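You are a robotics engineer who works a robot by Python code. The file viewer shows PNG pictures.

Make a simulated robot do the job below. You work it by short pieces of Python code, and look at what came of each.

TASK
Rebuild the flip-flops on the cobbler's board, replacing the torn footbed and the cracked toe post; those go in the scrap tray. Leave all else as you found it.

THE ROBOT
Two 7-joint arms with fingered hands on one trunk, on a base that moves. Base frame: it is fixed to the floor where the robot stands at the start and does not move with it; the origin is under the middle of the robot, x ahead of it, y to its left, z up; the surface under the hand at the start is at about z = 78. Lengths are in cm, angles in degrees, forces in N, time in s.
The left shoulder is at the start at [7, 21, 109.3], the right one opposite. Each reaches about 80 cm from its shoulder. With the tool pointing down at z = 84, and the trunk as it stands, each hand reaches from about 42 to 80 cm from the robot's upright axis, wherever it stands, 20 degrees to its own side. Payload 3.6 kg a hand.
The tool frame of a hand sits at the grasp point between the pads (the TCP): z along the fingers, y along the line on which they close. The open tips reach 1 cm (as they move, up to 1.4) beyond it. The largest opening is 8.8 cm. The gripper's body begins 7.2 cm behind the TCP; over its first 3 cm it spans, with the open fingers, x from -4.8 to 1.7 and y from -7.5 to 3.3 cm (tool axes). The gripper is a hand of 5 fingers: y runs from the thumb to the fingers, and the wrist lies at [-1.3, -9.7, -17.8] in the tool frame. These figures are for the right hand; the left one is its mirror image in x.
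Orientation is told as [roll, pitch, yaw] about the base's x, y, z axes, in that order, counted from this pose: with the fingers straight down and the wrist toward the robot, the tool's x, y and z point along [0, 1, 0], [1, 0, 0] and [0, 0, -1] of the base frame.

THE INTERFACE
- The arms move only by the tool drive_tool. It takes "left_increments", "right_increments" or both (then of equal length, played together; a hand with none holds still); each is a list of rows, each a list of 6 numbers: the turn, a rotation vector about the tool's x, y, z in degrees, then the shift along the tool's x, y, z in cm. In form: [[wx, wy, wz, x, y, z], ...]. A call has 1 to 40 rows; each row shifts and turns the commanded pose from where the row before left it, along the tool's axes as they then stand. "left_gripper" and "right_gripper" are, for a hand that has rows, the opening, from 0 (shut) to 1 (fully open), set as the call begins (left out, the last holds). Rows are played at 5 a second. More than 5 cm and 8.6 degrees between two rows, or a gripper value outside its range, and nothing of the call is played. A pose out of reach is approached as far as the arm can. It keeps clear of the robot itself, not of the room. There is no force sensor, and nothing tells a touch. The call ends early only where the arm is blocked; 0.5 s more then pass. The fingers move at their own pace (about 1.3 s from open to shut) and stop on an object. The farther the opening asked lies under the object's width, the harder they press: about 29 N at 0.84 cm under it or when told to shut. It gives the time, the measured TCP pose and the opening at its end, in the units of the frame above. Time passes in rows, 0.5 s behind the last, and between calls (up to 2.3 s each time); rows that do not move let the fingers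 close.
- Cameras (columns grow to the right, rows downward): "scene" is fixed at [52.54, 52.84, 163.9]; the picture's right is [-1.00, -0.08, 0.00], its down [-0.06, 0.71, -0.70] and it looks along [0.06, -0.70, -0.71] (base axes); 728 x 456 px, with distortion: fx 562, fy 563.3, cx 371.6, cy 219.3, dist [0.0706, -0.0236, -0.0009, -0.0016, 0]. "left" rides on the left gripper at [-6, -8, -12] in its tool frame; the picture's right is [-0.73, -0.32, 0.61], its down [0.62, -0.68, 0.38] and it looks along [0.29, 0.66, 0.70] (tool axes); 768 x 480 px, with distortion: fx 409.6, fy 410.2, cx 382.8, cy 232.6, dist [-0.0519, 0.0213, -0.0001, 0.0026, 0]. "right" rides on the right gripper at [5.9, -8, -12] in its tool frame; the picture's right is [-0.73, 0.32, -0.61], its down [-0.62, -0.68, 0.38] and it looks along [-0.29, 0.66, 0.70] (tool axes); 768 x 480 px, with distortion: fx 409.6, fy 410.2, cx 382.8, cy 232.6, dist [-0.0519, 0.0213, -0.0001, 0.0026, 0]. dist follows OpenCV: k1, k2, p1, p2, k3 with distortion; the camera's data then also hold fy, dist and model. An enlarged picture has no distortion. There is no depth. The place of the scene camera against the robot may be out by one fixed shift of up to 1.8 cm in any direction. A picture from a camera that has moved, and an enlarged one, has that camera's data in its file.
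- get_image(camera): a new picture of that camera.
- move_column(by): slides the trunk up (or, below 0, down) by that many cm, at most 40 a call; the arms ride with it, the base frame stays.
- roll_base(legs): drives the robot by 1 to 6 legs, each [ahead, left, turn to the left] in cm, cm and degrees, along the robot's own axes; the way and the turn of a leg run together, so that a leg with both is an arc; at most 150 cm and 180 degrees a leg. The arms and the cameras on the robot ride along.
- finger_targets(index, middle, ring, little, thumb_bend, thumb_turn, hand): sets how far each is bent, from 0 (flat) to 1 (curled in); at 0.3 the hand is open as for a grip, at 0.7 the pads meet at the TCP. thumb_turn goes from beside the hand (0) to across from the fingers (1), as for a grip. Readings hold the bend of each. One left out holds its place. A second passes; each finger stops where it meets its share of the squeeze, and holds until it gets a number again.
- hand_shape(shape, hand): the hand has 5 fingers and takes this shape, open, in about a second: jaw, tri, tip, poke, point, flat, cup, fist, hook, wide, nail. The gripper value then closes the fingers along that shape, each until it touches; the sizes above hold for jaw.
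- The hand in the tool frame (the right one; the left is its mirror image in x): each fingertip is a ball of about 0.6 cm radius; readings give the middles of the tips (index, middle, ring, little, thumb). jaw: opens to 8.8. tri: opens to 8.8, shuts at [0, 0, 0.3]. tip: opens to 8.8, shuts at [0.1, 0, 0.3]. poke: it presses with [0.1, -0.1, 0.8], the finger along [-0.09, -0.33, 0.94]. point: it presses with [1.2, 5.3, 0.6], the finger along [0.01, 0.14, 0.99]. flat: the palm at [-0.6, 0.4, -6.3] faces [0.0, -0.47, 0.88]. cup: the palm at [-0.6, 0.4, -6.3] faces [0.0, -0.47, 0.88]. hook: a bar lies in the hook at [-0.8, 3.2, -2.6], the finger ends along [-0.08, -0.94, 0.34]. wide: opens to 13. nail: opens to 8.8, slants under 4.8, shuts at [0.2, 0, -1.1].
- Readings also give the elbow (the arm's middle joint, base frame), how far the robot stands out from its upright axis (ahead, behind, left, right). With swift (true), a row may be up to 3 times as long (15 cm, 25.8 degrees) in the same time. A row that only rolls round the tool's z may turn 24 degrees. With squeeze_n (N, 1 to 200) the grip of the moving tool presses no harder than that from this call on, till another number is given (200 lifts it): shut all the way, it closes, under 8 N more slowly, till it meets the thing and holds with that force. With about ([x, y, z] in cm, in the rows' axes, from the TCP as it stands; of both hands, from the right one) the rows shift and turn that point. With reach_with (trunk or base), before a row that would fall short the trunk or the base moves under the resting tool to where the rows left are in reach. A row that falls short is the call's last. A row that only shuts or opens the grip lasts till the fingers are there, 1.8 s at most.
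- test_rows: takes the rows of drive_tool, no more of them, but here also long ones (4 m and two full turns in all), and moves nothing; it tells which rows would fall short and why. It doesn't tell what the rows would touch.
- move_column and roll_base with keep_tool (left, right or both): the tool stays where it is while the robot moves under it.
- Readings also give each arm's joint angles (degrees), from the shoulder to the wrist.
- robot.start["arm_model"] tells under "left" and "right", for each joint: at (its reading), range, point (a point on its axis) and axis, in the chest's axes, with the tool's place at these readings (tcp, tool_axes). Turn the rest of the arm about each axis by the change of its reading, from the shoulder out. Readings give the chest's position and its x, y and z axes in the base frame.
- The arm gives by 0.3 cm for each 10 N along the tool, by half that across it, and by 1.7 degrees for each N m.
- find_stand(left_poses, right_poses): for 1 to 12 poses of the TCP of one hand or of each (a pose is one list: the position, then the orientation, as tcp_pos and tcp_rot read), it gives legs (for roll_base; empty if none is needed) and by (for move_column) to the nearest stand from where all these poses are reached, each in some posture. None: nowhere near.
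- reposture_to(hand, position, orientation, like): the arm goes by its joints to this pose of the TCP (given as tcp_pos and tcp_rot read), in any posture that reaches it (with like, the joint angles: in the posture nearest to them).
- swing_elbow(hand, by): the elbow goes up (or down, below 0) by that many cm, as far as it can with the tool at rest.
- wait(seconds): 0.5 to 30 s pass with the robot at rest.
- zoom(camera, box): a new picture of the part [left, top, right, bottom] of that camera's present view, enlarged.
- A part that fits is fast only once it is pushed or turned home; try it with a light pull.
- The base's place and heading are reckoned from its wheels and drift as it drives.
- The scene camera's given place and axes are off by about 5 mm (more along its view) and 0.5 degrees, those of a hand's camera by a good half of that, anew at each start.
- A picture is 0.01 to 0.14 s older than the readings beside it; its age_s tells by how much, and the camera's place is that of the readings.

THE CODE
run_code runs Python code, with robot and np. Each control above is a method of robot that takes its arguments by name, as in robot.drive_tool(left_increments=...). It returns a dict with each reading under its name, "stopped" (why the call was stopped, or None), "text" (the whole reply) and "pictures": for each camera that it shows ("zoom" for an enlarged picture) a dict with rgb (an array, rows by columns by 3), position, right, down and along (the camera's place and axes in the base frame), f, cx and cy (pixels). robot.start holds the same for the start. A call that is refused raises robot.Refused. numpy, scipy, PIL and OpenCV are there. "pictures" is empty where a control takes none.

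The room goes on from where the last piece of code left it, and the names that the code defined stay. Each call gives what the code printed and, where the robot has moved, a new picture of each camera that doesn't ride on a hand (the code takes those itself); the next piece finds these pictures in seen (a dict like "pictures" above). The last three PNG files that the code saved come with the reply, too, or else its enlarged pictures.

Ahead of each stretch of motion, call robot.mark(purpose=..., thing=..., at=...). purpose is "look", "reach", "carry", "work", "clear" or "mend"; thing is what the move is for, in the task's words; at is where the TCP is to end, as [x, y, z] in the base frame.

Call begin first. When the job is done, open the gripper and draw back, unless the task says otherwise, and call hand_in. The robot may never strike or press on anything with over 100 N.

Request:
begin()

```text
The code runs in /workdir/runs/start0.
time_s: 0.0
left_tcp_pos: [50.67, -4.62, 112.45]
left_tcp_rot: [0.1, 0.1, 0.0]
left_grip_width: 8.76
left_shape: jaw
left_bend: [0.3, 0.3, 0.3, 0.3, 0.3, 0.97]
left_fingertips: [[-0.56, 5.0, 0.18], [0.88, 4.95, 0.22], [2.35, 4.97, 0.02], [3.65, 4.86, -1.62], [0.01, -4.92, 0.02]]
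left_joint angles: [129.9, 11.3, -99.8, 89.4, 93.0, -80.8, 77.6]
left_elbow: [30.87, 24.19, 128.6]
right_tcp_pos: [36.98, -43.3, 94.53]
right_tcp_rot: [0.1, 0.1, 0.0]
right_grip_width: 8.75
right_shape: jaw
right_bend: [0.3, 0.3, 0.3, 0.3, 0.3, 0.97]
right_fingertips: [[0.46, 4.91, 0.2], [-0.94, 5.0, 0.3], [-2.34, 5.03, 0.04], [-3.64, 4.73, -1.63], [0.04, -5.02, 0.18]]
right_joint angles: [3.5, 146.6, -42.3, 129.2, 21.3, 5.3, 106.9]
right_elbow: [7.59, -39.24, 133.74]
trunk travel left (down, up): [-62.9, 31.1]
robot x, y, heading: [-0.05, -0.03, 0.0]
stands out: [57.1, 26.7, 30.3, 49.2]
chest position: [0.17, -0.27, 109.34]
chest axes: [[1.0, 0.0, -0.0021], [0.0, 1.0, 0.0014], [0.0021, -0.0014, 1.0]]
at 0 s; pictures: scene
```

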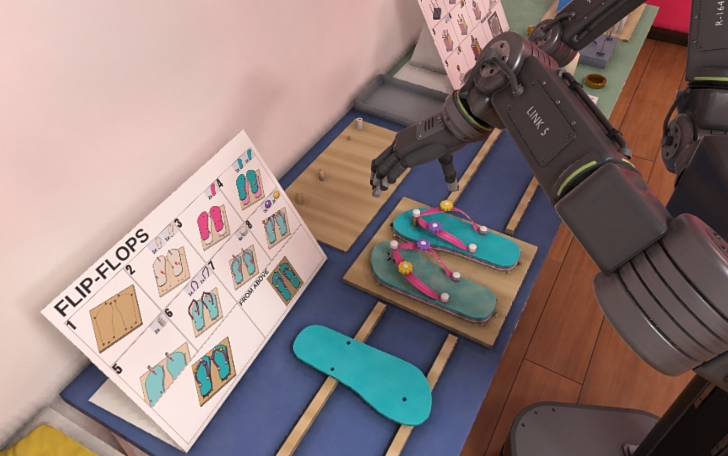

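```python
from PIL import Image
import cv2
print(robot.start.keys())
print(robot.start['arm_model'])
def sv(p,name):
    Image.fromarray(p['rgb']).save(name)
def zm(cam,box,name):
    r=robot.zoom(camera=cam,box=box)
    p=r['pictures']['zoom']; sv(p,name); return p
z1=zm('scene',[30,120,330,456],'z1.png')
z2=zm('scene',[340,180,550,350],'z2.png')
z3=zm('scene',[270,60,470,260],'z3.png')
print({k:(v if k!='rgb' else v.shape) for k,v in z2.items()})
```

```text
dict_keys(['stopped', 'text', 'time_s', 'left_tcp_pos', 'left_tcp_rot', 'left_grip_width', 'left_shape', 'left_bend', 'left_fingertips', 'left_joint angles', 'left_elbow', 'right_tcp_pos', 'right_tcp_rot', 'right_grip_width', 'right_shape', 'right_bend', 'right_fingertips', 'right_joint angles', 'right_elbow', 'trunk travel left (down, up)', 'robot x, y, heading', 'stands out', 'chest position', 'chest axes', 'pictures', 'arm_model'])
{'left': {'at': [129.93, 11.34, -99.78, 89.38, 92.96, -80.84, 77.59], 'range': [[-66.0, 170.0], [-23.0, 147.0], [-147.0, 147.0], [2.0, 144.0], [-164.0, 164.0], [-81.0, 81.0], [-172.0, 172.0]], 'point': [[6.77, 14.38, 0.01], [6.77, 21.18, 0.0], [13.68, 23.0, 5.8], [30.55, 24.43, 19.33], [35.2, 16.05, 21.19], [40.47, -3.04, 21.25], [43.79, -3.05, 16.87]], 'axis': [[0.0, -1.0, 0.0014], [-0.6434, 0.001, 0.7655], [-0.7506, -0.1976, -0.6306], [0.6085, 0.1655, -0.7761], [-0.2658, 0.964, -0.0028], [-0.7782, -0.2162, -0.5897], [-0.6041, 0.0009, 0.7969]], 'slides': [False, False, False, False, False, False, False], 'tcp': [50.21, -4.33, 3.5], 'tool_axes': [[-0.0006, 1.0, -0.0016], [1.0, 0.0006, 0.0029], [0.0029, -0.0016, -1.0]]}, 'right': {'at': [3.54, 146.64, -42.35, 129.24, 21.35, 5.33, 106.87], 'range': [[-66.0, 170.0], [-23.0, 147.0], [-147.0, 147.0], [2.0, 144.0], [-164.0, 164.0], [-81.0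, 81.0], [-172.0, 172.0]], 'point': [[6.77, -14.09, 0.05], [6.77, -20.88, 0.06], [6.28, -25.93, 7.73], [7.36, -39.35, 24.71], [14.45, -42.46, 18.76], [26.79, -44.22, 3.38], [30.11, -44.22, -1.01]], 'axis': [[0.0, -1.0, 0.0014], [-0.998, -0.0001, -0.0637], [-0.0532, -0.5488, 0.8343], [0.6463, 0.6179, 0.4477], [0.6233, -0.089, -0.7769], [0.7622, 0.2912, 0.5781], [0.6043, -0.0001, -0.7967]], 'slides': [False, False, False, False, False, False, False], 'tcp': [36.53, -42.97, -14.38], 'tool_axes': [[-0.0008, 1.0, -0.0008], [1.0, 0.0008, 0.0031], [0.0031, -0.0008, -1.0]]}}
{'position': array([ 52.54,  52.84, 163.9 ]), 'right': array([-0.9969, -0.0785,  0.    ]), 'down': array([-0.0557,  0.7074, -0.7047]), 'along': array([ 0.0553, -0.7025, -0.7096]), 'f': 1506.5, 'cx': 168.4, 'cy': 104.9, 'age_s': 0.045, 'rgb': (453, 728, 3)}
at 0 s; pictures: z1.png, z2.png, z3.png
```

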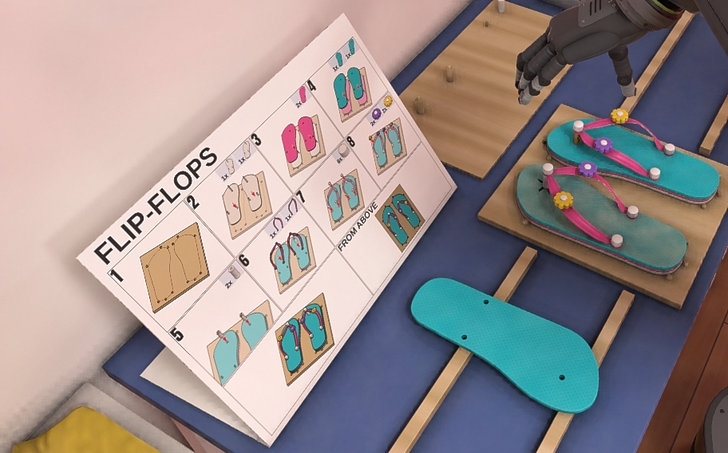

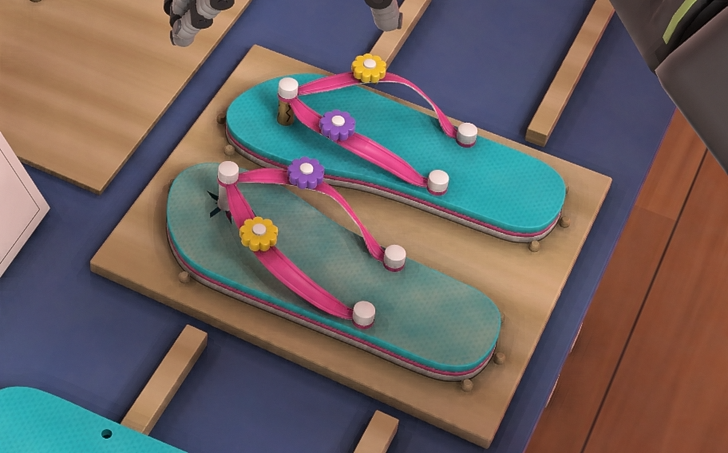

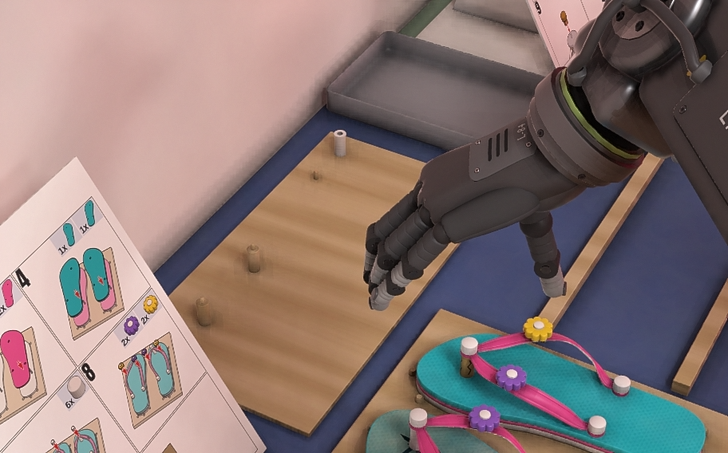

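```python
pl=robot.get_image(camera='left')['pictures']['left']; sv(pl,'l.png')
pr=robot.get_image(camera='right')['pictures']['right']; sv(pr,'r.png')
print({k:(v if k!='rgb' else v.shape) for k,v in pl.items()})
print({k:(v if k!='rgb' else v.shape) for k,v in pr.items()})
z=zm('scene',[130,140,310,320],'z1.png')
```

```text
{'position': array([ 42.66, -10.65, 124.56]), 'right': array([-0.3237, -0.7259, -0.6068]), 'down': array([-0.6825,  0.6234, -0.3816]), 'along': array([ 0.6553,  0.2907, -0.6972]), 'f': 409.6, 'cx': 382.8, 'cy': 232.6, 'fy': 410.2, 'dist': array([-0.0519,  0.0213, -0.0001,  0.0026,  0.    ]), 'model': 'radial', 'age_s': 0.048, 'rgb': (480, 768, 3)}
{'position': array([ 28.92, -37.19, 106.57]), 'right': array([ 0.3229, -0.7277,  0.6052]), 'down': array([-0.6815, -0.6225, -0.3849]), 'along': array([ 0.6568, -0.2881, -0.6969]), 'f': 409.6, 'cx': 382.8, 'cy': 232.6, 'fy': 410.2, 'dist': array([-0.0519,  0.0213, -0.0001,  0.0026,  0.    ]), 'model': 'radial', 'age_s': 0.029, 'rgb': (480, 768, 3)}
at 0 s; pictures: l.png, r.png, z1.png
```

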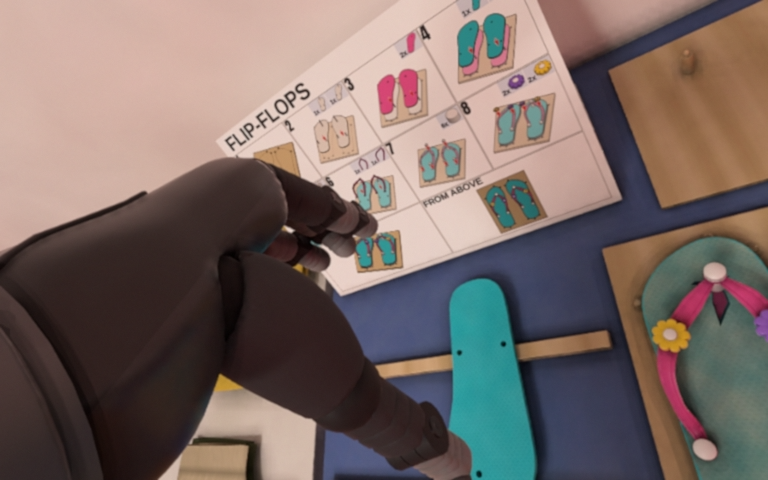

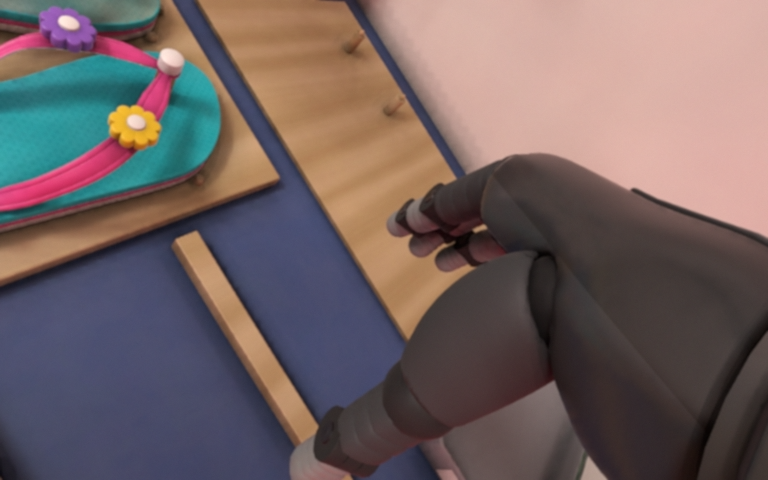

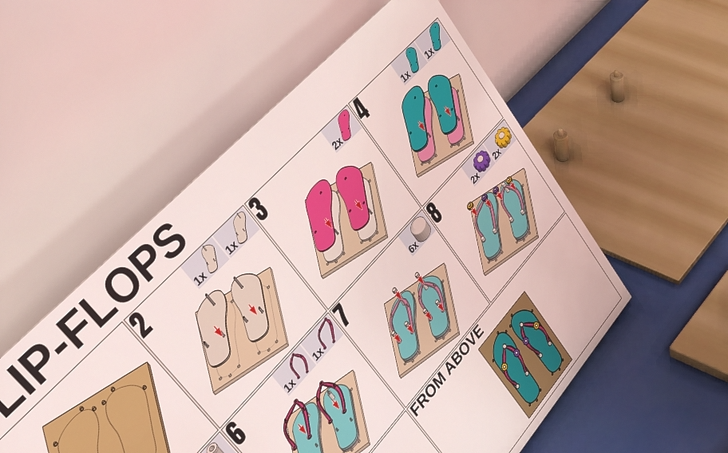

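```python
z=zm('scene',[125,270,250,410],'z1.png')
z=zm('scene',[205,150,325,310],'z2.png')
z=zm('left',[330,0,600,260],'z3.png')
```

```text
at 0 s; pictures: z1.png, z2.png, z3.png
```

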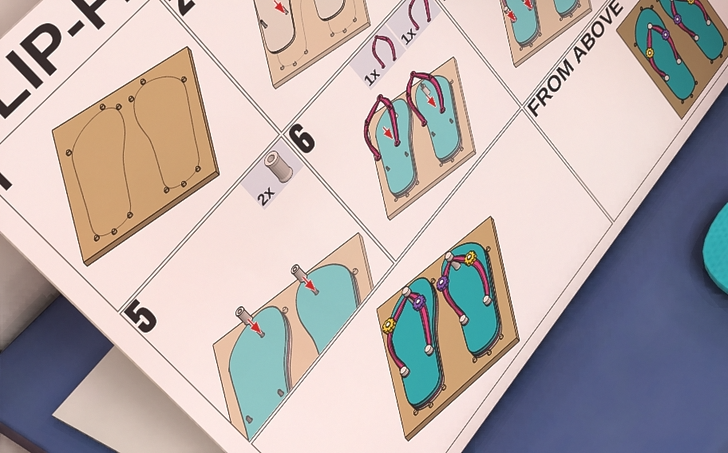

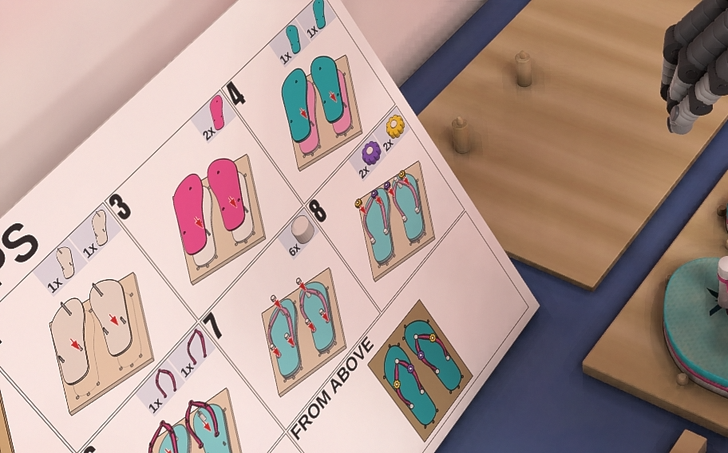

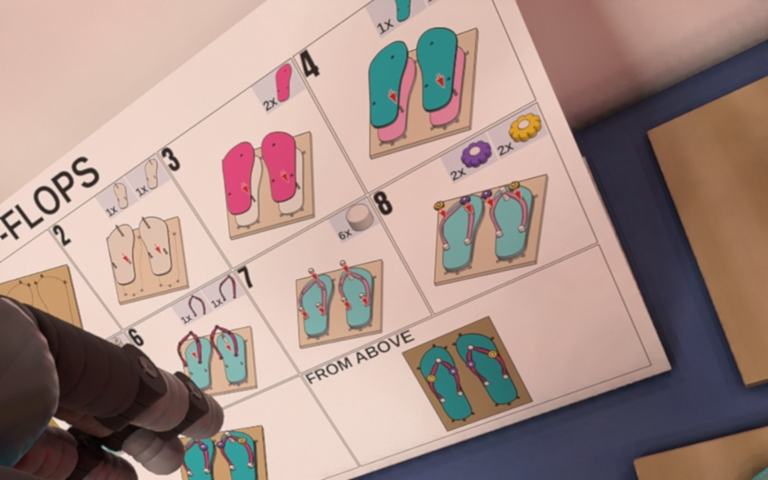

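```python
z=zm('scene',[135,235,215,305],'z1.png')
z=zm('scene',[165,265,245,345],'z2.png')
z=zm('scene',[130,310,245,410],'z3.png')
```

```text
at 0 s; pictures: z1.png, z2.png, z3.png
```

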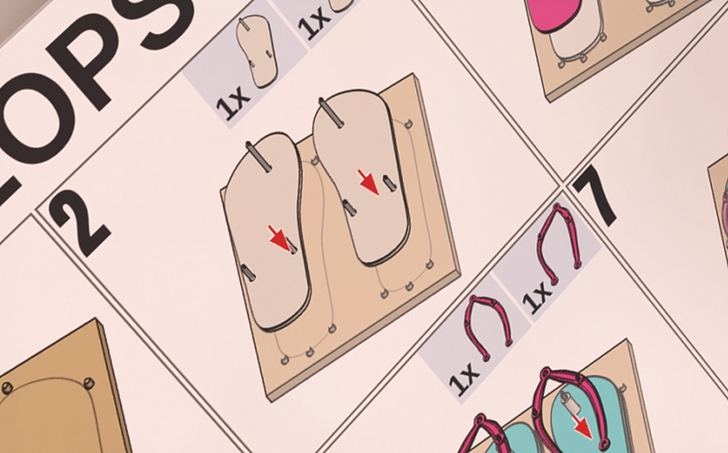

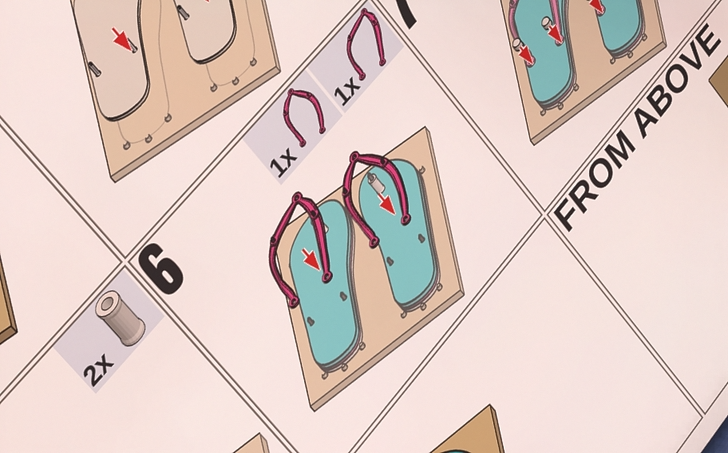

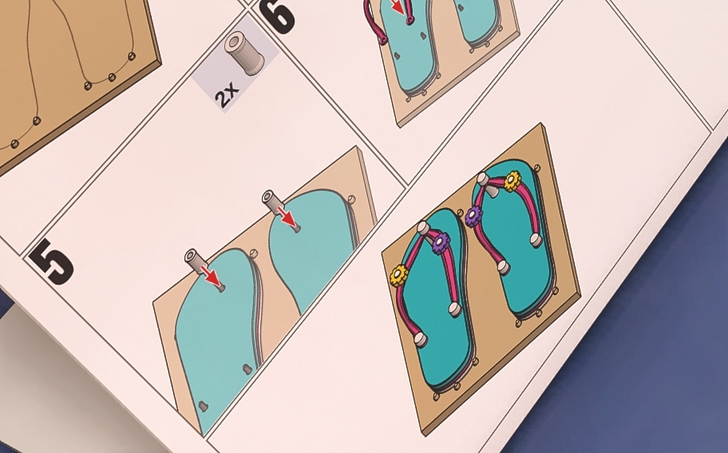

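```python
z=zm('scene',[370,230,480,310],'z1.png')
z=zm('scene',[385,195,495,265],'z2.png')
z=zm('left',[620,220,768,480],'z3.png')
```

```text
at 0 s; pictures: z1.png, z2.png, z3.png
```

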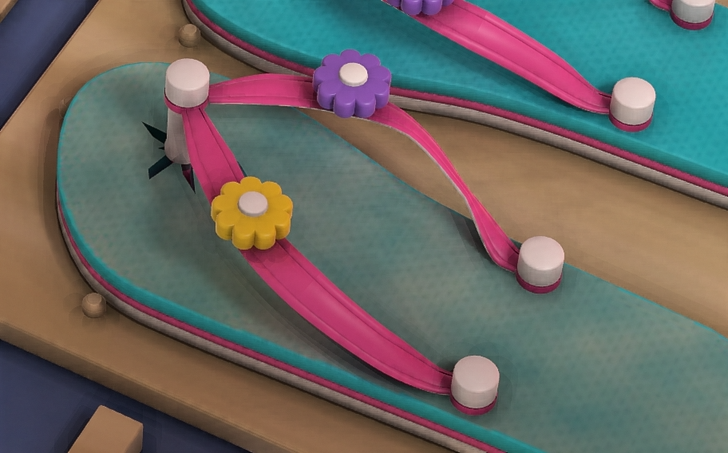

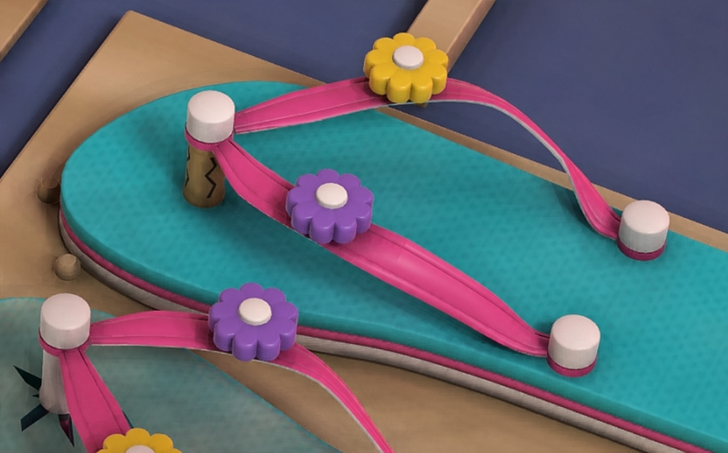

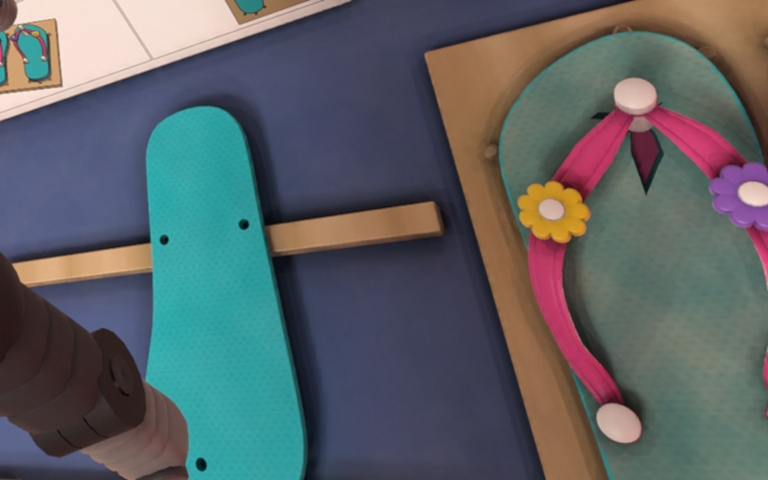

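```python
def K_of(p):
    return np.array([[p['f'],0,p['cx']],[0,p.get('fy',p['f']),p['cy']],[0,0,1.]])
def R_of(p): return np.array([p['right'],p['down'],p['along']],float)
def ray(p,u,v):
    d=p.get('dist',None)
    if d is None: d=np.zeros(5)
    xy=cv2.undistortPoints(np.array([[[u,v]]],float),K_of(p),np.array(d,float))[0,0]
    r=R_of(p).T@np.array([xy[0],xy[1],1.]); return np.array(p['position'],float), r/np.linalg.norm(r)
def onz(p,u,v,z):
    o,r=ray(p,u,v); return o+r*(z-o[2])/r[2]
def proj(p,X):
    X=np.atleast_2d(np.array(X,float)); d=p.get('dist',None)
    if d is None: d=np.zeros(5)
    Y=(X-p['position'])@R_of(p).T
    x=Y[:,0]/Y[:,2]; y=Y[:,1]/Y[:,2]; r2=x*x+y*y
    k1,k2,p1,p2,k3=d; s=1+k1*r2+k2*r2**2+k3*r2**3
    xd=x*s+2*p1*x*y+p2*(r2+2*x*x); yd=y*s+p1*(r2+2*y*y)+2*p2*x*y
    return np.c_[p['f']*xd+p['cx'],p.get('fy',p['f'])*yd+p['cy']]
def tri(obs):
    A=np.zeros((3,3));b=np.zeros(3);rs=[]
    for p,u,v in obs:
        o,r=ray(p,u,v);M=np.eye(3)-np.outer(r,r);A+=M;b+=M@o;rs.append((o,M))
    X=np.linalg.solve(A,b); return X,[round(float(np.linalg.norm(M@(X-o))),2) for o,M in rs]
def topdown(p,z,x0,x1,y0,y1,s,grid=5):
    xs=np.arange(x1,x0,-1/s); ys=np.arange(y1,y0,-1/s)
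    Y,X=np.meshgrid(ys,xs); P=np.c_[X.ravel(),Y.ravel(),np.full(X.size,z)]
    uv=proj(p,P).astype(np.float32)
    im=cv2.remap(p['rgb'],uv[:,0].reshape(X.shape),uv[:,1].reshape(X.shape),cv2.INTER_CUBIC)
    im=np.ascontiguousarray(im)
    if grid:
        ov=im.copy()
        for x in np.arange(np.ceil(x0/grid)*grid,x1,grid):
            r=int(round((x1-x)*s)); cv2.line(ov,(0,r),(im.shape[1],r),(255,255,255),1); cv2.putText(im,'%g'%x,(2,r-2),0,0.4,(255,255,0),1); cv2.putText(ov,'%g'%x,(2,r-2),0,0.4,(255,255,0),1)
        for y in np.arange(np.ceil(y0/grid)*grid,y1,grid):
            c=int(round((y1-y)*s)); cv2.line(ov,(c,0),(c,im.shape[0]),(255,255,255),1); cv2.putText(im,'%g'%y,(c+2,12),0,0.4,(255,255,0),1); cv2.putText(ov,'%g'%y,(c+2,12),0,0.4,(255,255,0),1)
        im=cv2.addWeighted(im,0.75,ov,0.25,0)
    return im
S0=robot.get_image(camera='scene')['pictures']['scene']
L0=pl;R0=pr
Image.fromarray(topdown(S0,78,10,100,-100,40,8,10)).save('z1.png')
z=zm('scene',[280,100,400,220],'z2.png')
z=zm('right',[300,0,480,140],'z3.png')
```

```text
at 0 s; pictures: z1.png, z2.png, z3.png
```

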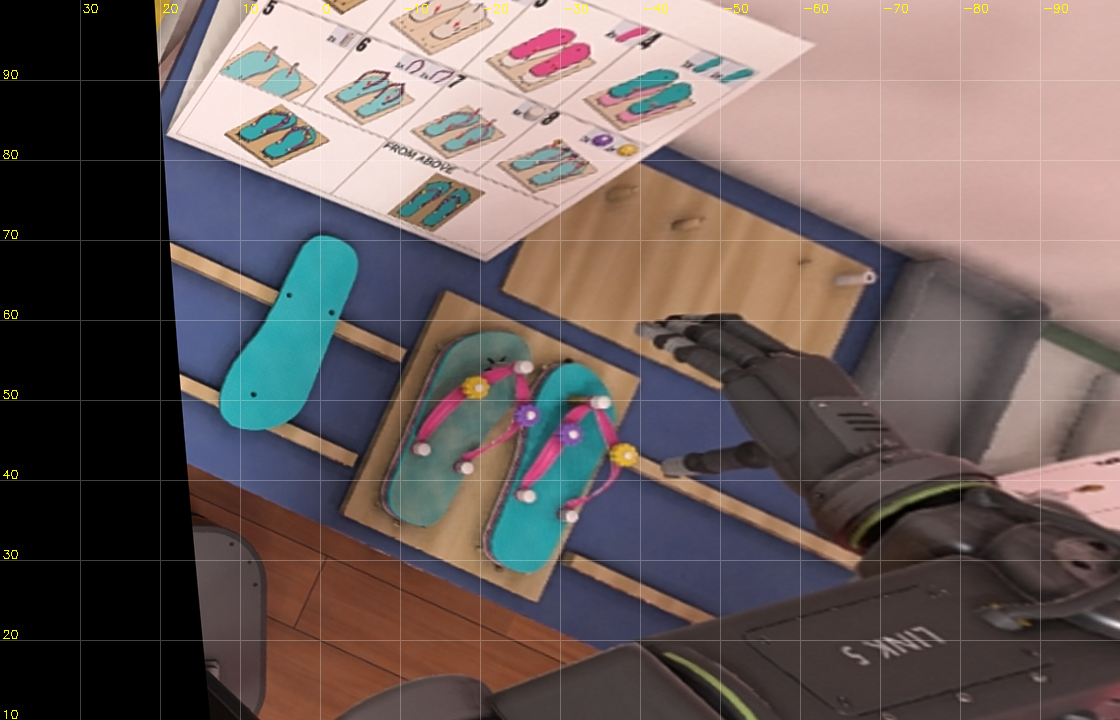

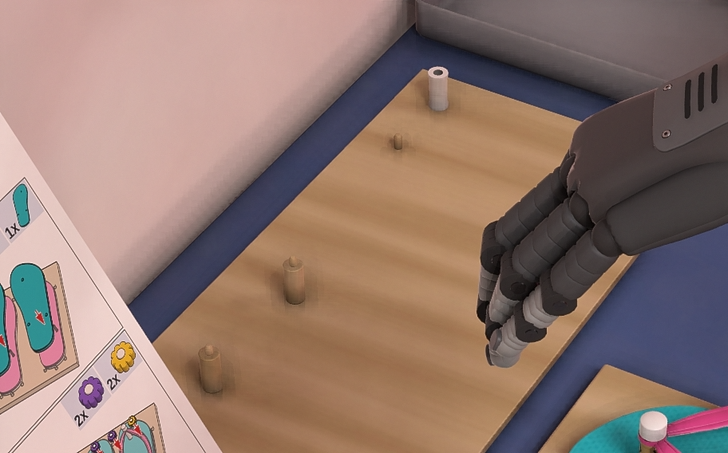

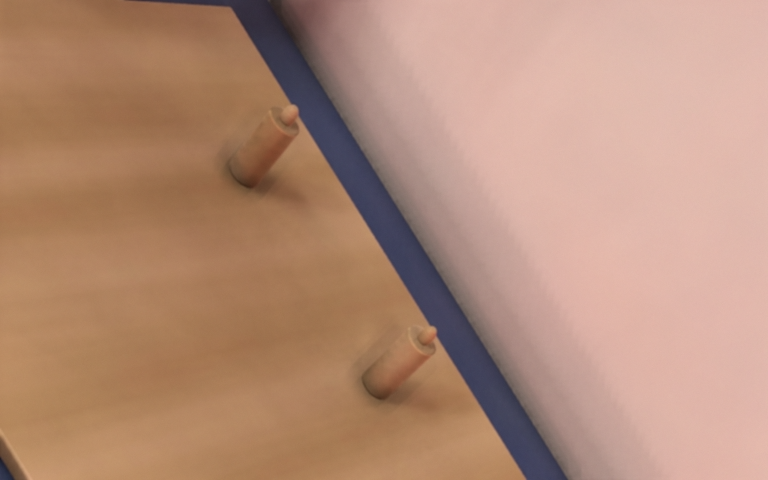

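```python
ZA=zm('scene',[370,230,480,310],'z1.png')
ZB=zm('scene',[385,195,495,265],'z2.png')
ZR=zm('right',[0,0,300,230],'z3.png')
ZL=zm('left',[620,220,768,480],'z4.png')
for p in (ZA,ZB,ZR,ZL): print(p['f'],p['cx'],p['cy'],p['right'],p['along'])
```

```text
3197.1 60.5 -60.7 [-0.9969 -0.0785  0.    ] [ 0.0553 -0.7025 -0.7096]
3650.5 -79.5 157.2 [-0.9969 -0.0785  0.    ] [ 0.0553 -0.7025 -0.7096]
824.8 830.1 485.1 [ 0.3229 -0.7277  0.6052] [ 0.6568 -0.2881 -0.6969]
737.1 25.9 23.1 [-0.3237 -0.7259 -0.6068] [ 0.6553  0.2907 -0.6972]
at 0 s; pictures: z2.png, z3.png, z4.png
```

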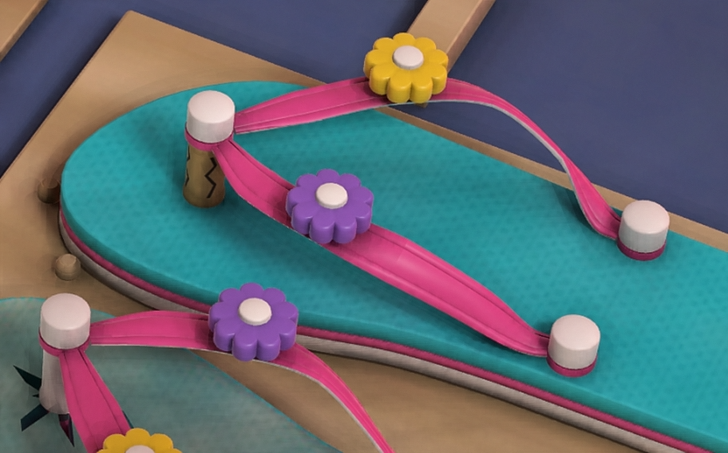

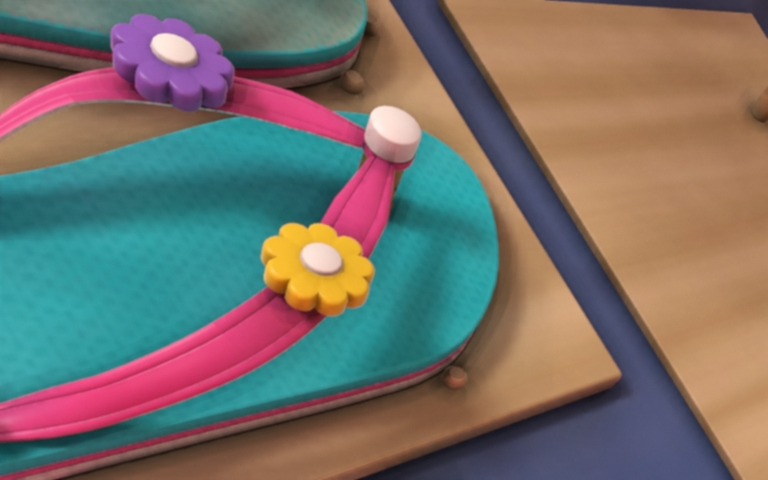

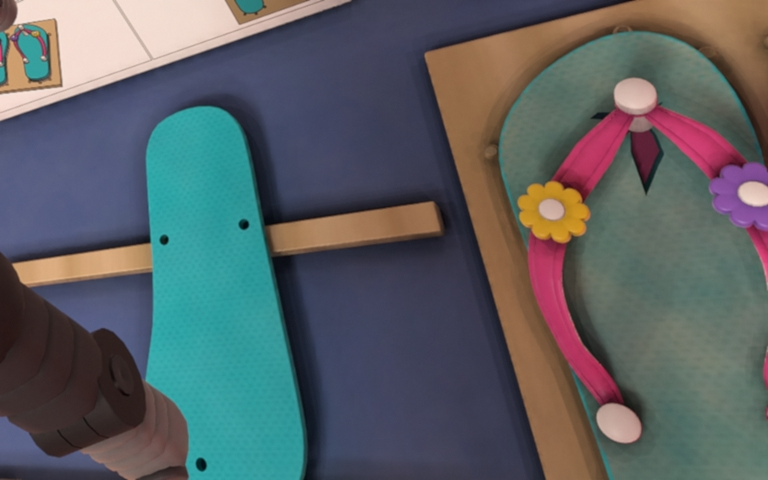

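```python
np.set_printoptions(precision=2,suppress=True,linewidth=150)
print('RT',tri([(ZB,210.5,106),(ZR,395,125)]))
print('Ry',tri([(ZB,408,55),(ZR,322,257)]))
print('Rp',tri([(ZB,332,194),(ZR,174,48)]))
print('LT',tri([(ZA,187,73),(ZL,635.5,93)]))
print('LO',tri([(ZA,476,371),(ZL,620,423)]))
print('Ly',tri([(ZA,253,201.5),(ZL,551,209)]))
print('Lp',tri([(ZA,353.5,73),(ZL,755,193)]))
ZS=zm('scene',[280,300,450,440],'z1.png')
ZP=zm('scene',[280,100,400,220],'z2.png')
ZPR=zm('right',[300,0,480,140],'z3.png')
from scipy.spatial.transform import Rotation as Rot
from scipy.optimize import least_squares
AM=robot.start['arm_model']
def fk(hand,q,full=False):
    m=AM[hand]; T=np.eye(4); pts=[]
    for i in range(7):
        a=np.array(m['axis'][i]);a=a/np.linalg.norm(a);p=np.array(m['point'][i])
        pts.append(T[:3,:3]@p+T[:3,3])
        Ri=Rot.from_rotvec(a*np.radians(q[i]-m['at'][i])).as_matrix()
        Ti=np.eye(4);Ti[:3,:3]=Ri;Ti[:3,3]=p-Ri@p; T=T@Ti
    pos=T[:3,:3]@np.array(m['tcp'])+T[:3,3]; R=T[:3,:3]@np.array(m['tool_axes']).T
    return (pos,R,np.array(pts)) if full else (pos,R)
R00=np.array([[0,1,0],[1,0,0],[0,0,-1.]]).T
def RPY(r,p,y): return Rot.from_euler('xyz',[r,p,y],degrees=True).as_matrix()@R00
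def toRPY(R): return Rot.from_matrix(R@R00.T).as_euler('xyz',degrees=True)
```

```text
RT (array([ 49.58, -27.9 ,  84.83]), [0.48, 0.48])
Ry (array([ 43.53, -30.06,  85.5 ]), [0.44, 0.44])
Rp (array([ 45.88, -23.85,  85.49]), [0.45, 0.45])
LT (array([ 53.48, -18.84,  85.19]), [0.55, 0.55])
LO (array([43.83, -9.4 , 82.65]), [0.45, 0.45])
Ly (array([ 51.13, -12.97,  85.85]), [0.5, 0.5])
Lp (array([ 48.06, -18.67,  85.99]), [0.46, 0.46])
at 0 s; pictures: z1.png, z2.png, z3.png
```

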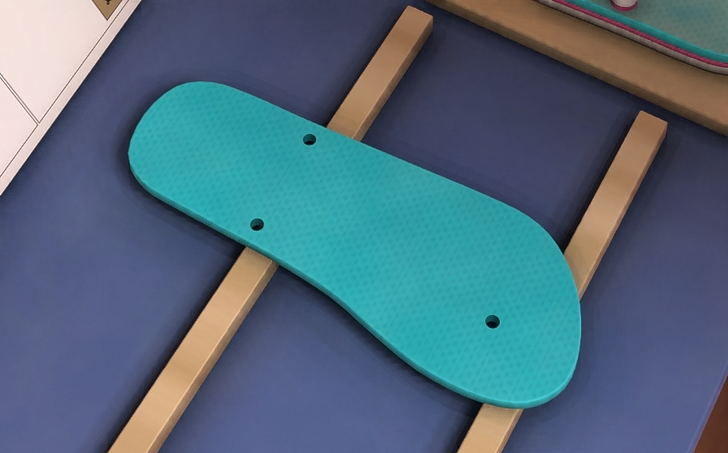

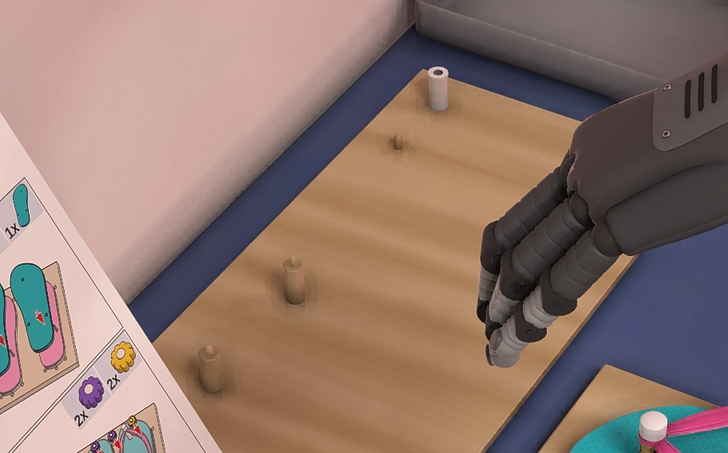

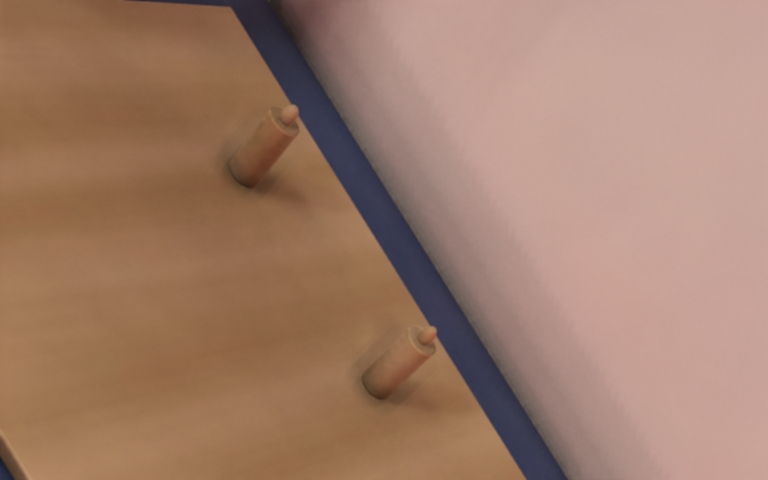

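```python
st=robot.start
def pose(r,h): return np.array(r[h+'_tcp_pos'],float),RPY(*r[h+'_tcp_rot'])
def tipsW(r,h):
    p,R=pose(r,h); return p+np.array(r[h+'_fingertips'])@R.T
def draw(p,pts,rad=None,col=(0,255,0),im=None):
    im=np.ascontiguousarray(p['rgb'].copy()) if im is None else im
    for X in np.atleast_2d(pts):
        uv=proj(p,X)[0]; d=(X-p['position'])@p['along']
        c=(int(round(uv[0]*16)),int(round(uv[1]*16)))
        if abs(uv).max()>5000: continue
        if rad: cv2.circle(im,c,int(16*rad*p['f']/d),col,1,cv2.LINE_AA,4)
        cv2.circle(im,c,20,col,-1,cv2.LINE_AA,4)
    return im
ZF=zm('scene',[355,140,475,215],'z1.png'); Image.fromarray(draw(ZF,tipsW(st,'left'),0.6)).save('z1.png')
ZFR=zm('right',[270,160,520,480],'z2.png'); Image.fromarray(draw(ZFR,tipsW(st,'right'),0.6)).save('z2.png')
ZFL=zm('left',[270,160,520,480],'z3.png'); Image.fromarray(draw(ZFL,tipsW(st,'left'),0.6)).save('z3.png')
```

```text
at 0 s; pictures: z1.png, z2.png, z3.png
```

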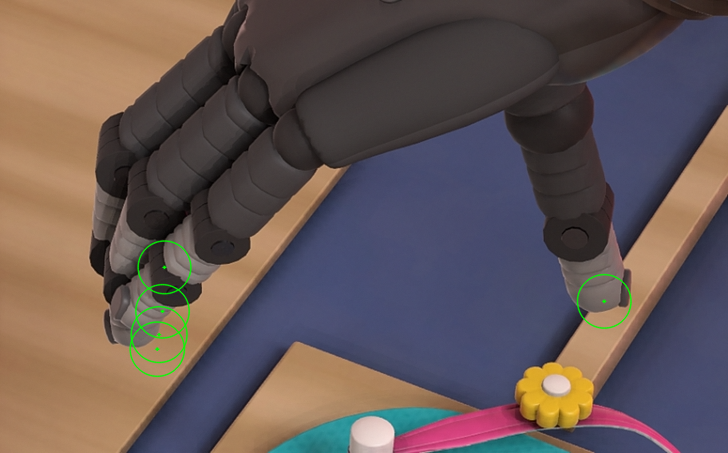

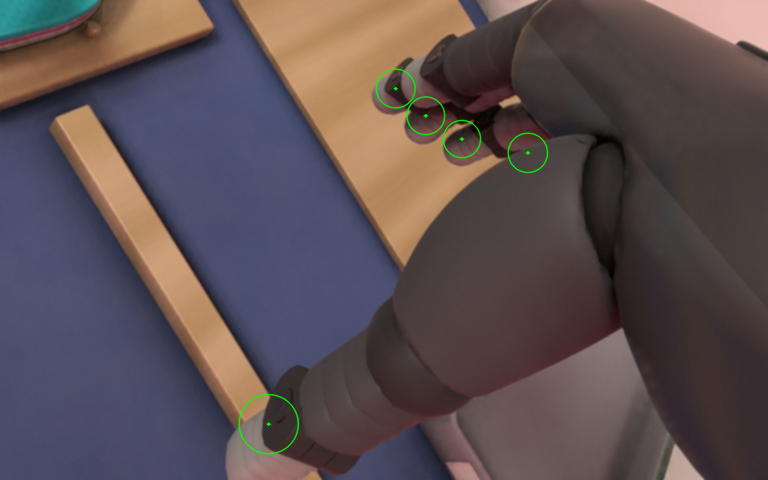

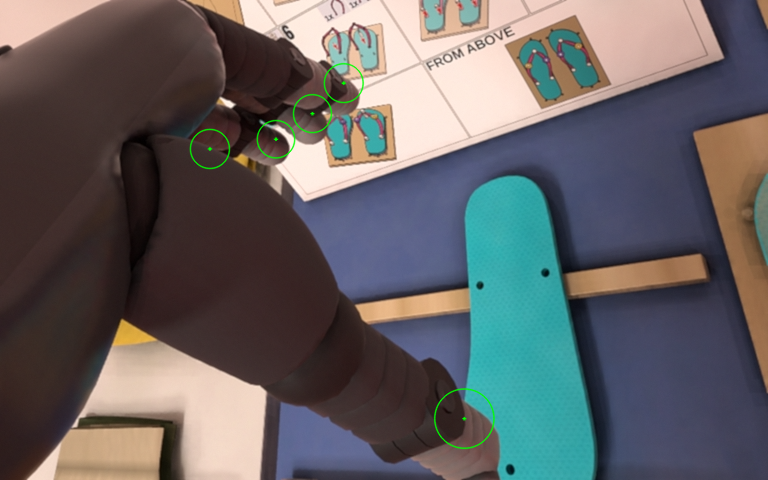

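```python
# generic bundle adjustment: per-camera mount error + per-picture small pose noise
OBS=[] # (name, cam, pic, u, v)
def addobs(cam,p,**kw):
    for k,(u,v) in kw.items(): OBS.append((k,cam,p,u,v))
addobs('scene',ZB,RT=(210.5,106),Ry=(408,55),Rp=(332,194),bFR=(129,11))
addobs('right',ZR,RT=(395,125),Ry=(322,257),Rp=(174,48),bFR=(622,373))
addobs('scene',ZA,LT=(187,73),LO=(476,371),Ly=(253,201.5),Lp=(353.5,73))
addobs('left',ZL,LT=(635.5,93),LO=(620,423),Ly=(551,209),Lp=(755,193),hT=(201.5,464.5),hA=(164,240),hB=(244,224.5))
addobs('scene',ZS,hT=(492.5,321.5),hA=(257,224.5),hB=(309.5,139.5))
addobs('scene',ZP,peg1=(209,348),peg2=(293,259))
addobs('right',ZPR,peg1=(292,108),peg2=(431,329))
CAL={c:np.zeros(6) for c in('scene','left','right')}
def corr(p,cam,cal=None):
    c=(cal or CAL)[cam]; R=R_of(p); U,_,Vt=np.linalg.svd(R); R=U@Vt
    q=dict(p); q['position']=np.array(p['position'],float)+R.T@c[:3]
    R2=Rot.from_rotvec(np.radians(c[3:])).as_matrix()@R
    q['right'],q['down'],q['along']=R2; return q
PRI={'scene':np.array([1.1,1.1,1.3,.4,.4,.4]),'left':np.array([.2,.2,.3,.25,.25,.25]),'right':np.array([.2,.2,.3,.25,.25,.25])}
PTS={}
def bundle(extra=None,verbose=True):
    names=sorted(set(o[0] for o in OBS)); names=[n for n in names if sum(o[0]==n for o in OBS)>1]
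    ob=[o for o in OBS if o[0] in names]
    X0=[tri([(corr(o[2],o[1]),o[3],o[4]) for o in ob if o[0]==n])[0] for n in names]
    cams=list(CAL)
    def un(x): return {c:x[6*i:6*i+6] for i,c in enumerate(cams)},{n:x[18+3*i:21+3*i] for i,n in enumerate(names)}
    def res(x,raw=False):
        cal,P=un(x); r=[]; cache={}
        for n,cam,p,u,v in ob:
            if id(p) not in cache: cache[id(p)]=corr(p,cam,cal)
            q=cache[id(p)]; d=(P[n]-q['position'])@q['along']
            e=(proj(q,P[n])[0]-[u,v])*d/q['f']
            r+=list(e if raw else e/0.05)
        if raw: return np.array(r).reshape(-1,2)
        for c in cams: r+=list(cal[c]/PRI[c])
        if extra: r+=list(extra(cal,P))
        return np.array(r)
    s=least_squares(res,np.r_[np.concatenate([CAL[c] for c in cams]),np.ravel(X0)],loss='soft_l1',f_scale=2)
    cal,P=un(s.x); CAL.update({c:cal[c].copy() for c in cams}); PTS.update({n:P[n].copy() for n in P})
    e=res(s.x,True)
    if verbose:
        print(CAL); print('rms',np.sqrt((e**2).mean()))
        for n in names: print(n,P[n],[ (o[1][0],round(float(np.linalg.norm(e[i])),2)) for i,o in enumerate(ob) if o[0]==n])
bundle()
Sc=lambda p:corr(p,'scene')
print('thumb',(proj(Sc(ZF),tipsW(st,'left'))))
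zc=PTS['LO'][2]
for n,p,u,v in [('LI',ZA,541,251),('RI',ZB,574.5,331),('RO',ZB,645,216)]: print(n,onz(Sc(p),u,v,zc))
```

```text
{'scene': array([ 0.7 ,  0.79,  0.13, -0.01,  0.02,  0.25]), 'left': array([-0.01, -0.05, -0.06, -0.15,  0.  , -0.03]), 'right': array([-0.03, -0.  ,  0.04,  0.04,  0.08, -0.02])}
rms 0.00956386543812357
LO [43.49 -9.37 81.72] [('s', 0.01), ('l', 0.01)]
LT [ 53.26 -18.91  84.4 ] [('s', 0.02), ('l', 0.02)]
Lp [ 47.79 -18.83  85.02] [('s', 0.02), ('l', 0.02)]
Ly [ 50.88 -12.96  85.06] [('s', 0.01), ('l', 0.01)]
RT [ 49.24 -27.64  84.54] [('s', 0.02), ('r', 0.02)]
Rp [ 45.57 -23.57  85.18] [('s', 0.01), ('r', 0.01)]
Ry [ 43.23 -29.8   85.18] [('s', 0.0), ('r', 0.0)]
bFR [ 51.97 -37.83  78.93] [('s', 0.02), ('r', 0.02)]
hA [61.96  5.71 79.7 ] [('l', 0.01), ('s', 0.01)]
hB [59.87  0.54 79.69] [('l', 0.01), ('s', 0.01)]
hT [49.91  9.92 79.62] [('l', 0.0), ('s', 0.01)]
peg1 [ 74.36 -34.43  81.6 ] [('s', 0.01), ('r', 0.01)]
peg2 [ 70.75 -42.53  81.6 ] [('s', 0.01), ('r', 0.01)]
thumb [[135.59 232.41]
 [133.   275.95]
 [127.16 313.33]
 [128.14 297.71]
 [575.57 267.92]]
LI [ 41.33 -14.46  81.72]
RI [ 38.   -21.81  81.72]
RO [ 35.61 -26.83  81.72]
at 0 s; pictures: none, as the robot has not moved
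```

```python
CH0=np.array(st['chest position'])
def ik(hand,pos,R,h=0,n=14,base=(0,0,0),seed=0,q0=None):
    rg=np.array(AM[hand]['range']); rs=np.random.RandomState(seed); out=[]
    Rb=Rot.from_euler('z',base[2],degrees=True).as_matrix()
    pc=Rb.T@(np.array(pos)-[base[0],base[1],0])-CH0-[0,0,h]; Rc=Rb.T@R
    mid=rg.mean(1); half=(rg[:,1]-rg[:,0])/2
    def res(q):
        p,Rr=fk(hand,q); return np.r_[(p-pc),Rot.from_matrix(Rr@Rc.T).as_rotvec()*20,0.05*((q-mid)/half)**4]
    for i in range(n):
        qq=rg[:,0]+(0.2+0.6*rs.rand(7))*(rg[:,1]-rg[:,0]) if (q0 is None or i) else np.clip(q0,rg[:,0]+.1,rg[:,1]-.1)
        s=least_squares(res,qq,bounds=(rg[:,0],rg[:,1]),max_nfev=60)
        e=np.linalg.norm(s.fun[:6]); m=np.min(np.r_[s.x-rg[:,0],rg[:,1]-s.x])
        out.append((e,m,s.x))
    ok=[o for o in out if o[0]<0.1]
    if ok: return max(ok,key=lambda o:o[1])
    return min(out,key=lambda o:o[0])
import time
t=time.time()
poses={'LO':([43.5,-9.4,81.3],0),'RO':([35.6,-26.8,81.3],-24),'RO0':([35.6,-26.8,81.3],0),'RI':([38,-21.8,81.3],-24),'LT':([53.3,-18.9,84],0),'peg1':([72,-33,82],-24),'post':([64.5,-60,81],-35),'tray':([53,-74,86],-40),'fb':([43,-12,80.5],65.5)}
for h in (-8,0,10,20):
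    print('h',h)
    for k,(p,y) in poses.items():
        e,m,q=ik('right',p,RPY(0,0,y),h,n=4)
        print('  ',k,round(e,2),round(m),q.round(0))
print(time.time()-t)
print(robot.find_stand(right_poses=[list(p)+[0,0,y] for p,y in poses.values()]))
```

```text
h -8
   LO 0.0 10 [ 118.   34. -125.  134.   56.  -68.  109.]
   RO 3.33 0 [-38. 115.  29. 144.  60. -73. 103.]
   RO0 2.79 0 [-12. 119.  -4. 144.  57. -42.  79.]
   RI 1.61 0 [-43. 135.  33. 144.  60. -70. 123.]
   LT 0.0 17 [ 109.   52. -112.  116.   61.  -64.   73.]
   peg1 0.0 12 [ 78.  32. -65.  51.  46. -69.  42.]
   post 0.0 20 [ 77.  43. -43.  22.  45. -58.  10.]
   tray 0.56 9 [ 84.  51.   6.  11.   6. -61. -13.]
   fb 0.0 20 [ 84.  60. -89. 124.  86. -51.  -2.]
h 0
   LO 0.0 10 [ 101.   34. -125.  130.   40.  -71.  112.]
   RO 1.72 0 [-55. 123.  20. 144.  33. -69. 125.]
   RO0 1.16 0 [-56.  97.  26. 144.  30. -57.  80.]
   RI 0.0 0 [-59. 140.  27. 144.  37. -72. 140.]
   LT 0.0 13 [ 78.  53. -90. 114.  45. -68.  70.]
   peg1 0.0 23 [ 74.  31. -75.  46.  50. -58.  47.]
   post 0.48 9 [ 71.  34.   2.  11.   8. -48.   1.]
   tray 0.74 9 [ 73.  49.  21.  11.   2. -53. -15.]
   fb 0.0 24 [ 66.  58. -83. 120.  75. -47.  -4.]
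h 10
   LO 0.0 8 [  75.   36. -115.  119.   22.  -73.  105.]
   RO 0.0 2 [-21.  -3.   8. 135.  -9. -79.  15.]
   RO0 0.0 10 [ -3.  72. -39. 134.  11. -58.  70.]
   RI 0.0 2 [-17. -10.   0. 132. -20. -79.  15.]
   LT 0.0 19 [ 59.  50. -84. 106.  31. -62.  70.]
   peg1 0.0 21 [ 64.  18. -55.  23.  36. -45.  36.]
   post 2.62 9 [ 59.  32.   7.  11.   8. -35.   3.]
   tray 2.17 9 [ 64.  54. -75.  11.  98. -34.  -8.]
   fb 0.0 35 [ 54.  53. -85. 109.  67. -38.  -9.]
h 20
   LO 0.0 16 [ -1.  11. -30. 103. -11. -65.  36.]
   RO 0.0 20 [-24.  11.  -2. 117. -11. -61.  36.]
   RO0 0.0 27 [-15.  53. -30. 117.   2. -48.  57.]
   RI 0.0 17 [-19.   4.  -7. 114. -19. -64.  36.]
   LT 0.0 29 [ 46.  43. -80.  91.  20. -52.  70.]
   peg1 3.24 9 [ 57.  12. -39.  11.  18. -28.  37.]
   post 6.31 9 [ 50.  29.   7.  11.   9. -22.   6.]
   tray 5.06 9 [ 51.  50. -70.  11.  99. -21.  -6.]
   fb 0.0 50 [ 40.  45. -81.  93.  67. -31. -22.]
9.040414810180664
{'stopped': None, 'text': 'legs: [[22.5, -15.0, 0.0]]\nby: 20.0', 'legs': [[22.5, -15.0, 0.0]], 'by': 20.0, 'pictures': {}}
at 0 s; pictures: scene
```

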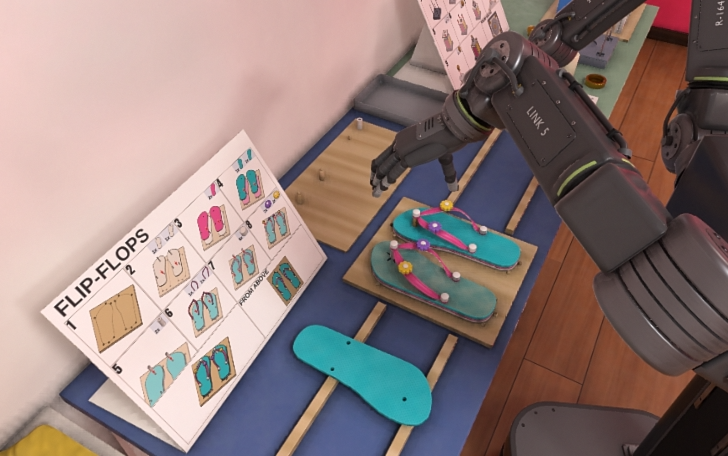

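```python
from scipy.spatial.transform import Slerp
LAST=robot.start
def rows_between(poses):
    rows=[]
    for (p0,Ra),(p1,Rb) in zip(poses[:-1],poses[1:]):
        rows.append([float(x) for x in np.r_[np.degrees(Rot.from_matrix(Ra.T@Rb).as_rotvec()),Ra.T@(p1-p0)]])
    return rows
def lin(a,b,step=4.0,astep=7.5,n=None):
    d=np.linalg.norm(b[0]-a[0]); an=np.degrees(Rot.from_matrix(a[1].T@b[1]).magnitude())
    n=n or max(1,int(np.ceil(max(d/step,an/astep))))
    sl=Slerp([0,1],Rot.from_matrix([a[1],b[1]]))
    return [(a[0]+(b[0]-a[0])*t,sl(t).as_matrix()) for t in np.arange(1,n+1)/n]
def P(x,y,z,yaw=0,roll=0,pitch=0): return (np.array([x,y,z],float),RPY(roll,pitch,yaw))
a=pose(LAST,'right'); b=P(53,-19,120,-24)
rw=rows_between([a]+lin(a,b))
print(robot.test_rows(right_increments=rw))
print(robot.test_rows(right_increments=[[0,0,90,0,100,0]]))
a=pose(LAST,'left'); b=P(48,22,100,0)
print(robot.test_rows(left_increments=rows_between([a]+lin(a,b))))
```

```text
{'stopped': None, 'text': 'right hand would fall short: row 1, 2, 3, 4, 5, 6, 7, 8, 9, 10 (row 1: joint 2, 7 at its end (1 is at the shoulder); short by 0.8 cm and 1.0 degrees; another posture of the arm reaches the last pose; with reach_with the robot looks for a place from which the rows are in reach)\nright fingertips at the last pose, as now bent (base frame): [[57.5, -20.3, 120.0], [57.0, -21.7, 119.9], [56.4, -22.9, 120.2], [55.7, -24.0, 121.8], [48.2, -16.8, 120.1]]', 'right hand would fall short': 'row 1, 2, 3, 4, 5, 6, 7, 8, 9, 10 (row 1: joint 2, 7 at its end (1 is at the shoulder); short by 0.8 cm and 1.0 degrees; another posture of the arm reaches the last pose; with reach_with the robot looks for a place from which the rows are in reach)', 'right fingertips at the last pose, as now bent (base frame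)': [[57.5, -20.3, 120.0], [57.0, -21.7, 119.9], [56.4, -22.9, 120.2], [55.7, -24.0, 121.8], [48.2, -16.8, 120.1]], 'pictures': {}}
{'stopped': None, 'text': 'right hand would fall short: row 1 (row 1: joint 2, 7 at its end (1 is at the shoulder); short by 91.3 cm and 83.0 degrees; no clear posture reaches the last pose from here; with reach_with the robot looks for a place from which the rows are in reach)\nright fingertips at the last pose, as now bent (base frame): [[137.3, -47.9, 94.5], [135.9, -48.0, 94.4], [134.5, -48.0, 94.7], [133.2, -47.9, 96.3], [136.8, -38.0, 94.6]]', 'right hand would fall short': 'row 1 (row 1: joint 2, 7 at its end (1 is at the shoulder); short by 91.3 cm and 83.0 degrees; no clear posture reaches the last pose from here; with reach_with the robot looks for a place from which the rows are in reach)', 'right fingertips at the last pose, as now bent (base frame)': [[137.3, -47.9, 94.5], [135.9, -48.0, 94.4], [134.5, -48.0, 94.7], [133.2, -47.9, 96.3], [136.8, -38.0, 94.6]], 'pictures': {}}
{'stopped': None, 'text': 'every row is in reach\nleft fingertips at the last pose, as now bent (base frame): [[52.8, 21.6, 99.9], [52.9, 23.0, 99.8], [52.9, 24.4, 100.1], [52.7, 25.7, 101.7], [42.9, 22.1, 100.0]]', 'every row is in reach': '', 'left fingertips at the last pose, as now bent (base frame)': [[52.8, 21.6, 99.9], [52.9, 23.0, 99.8], [52.9, 24.4, 100.1], [52.7, 25.7, 101.7], [42.9, 22.1, 100.0]], 'pictures': {}}
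at 0 s; pictures: scene
```

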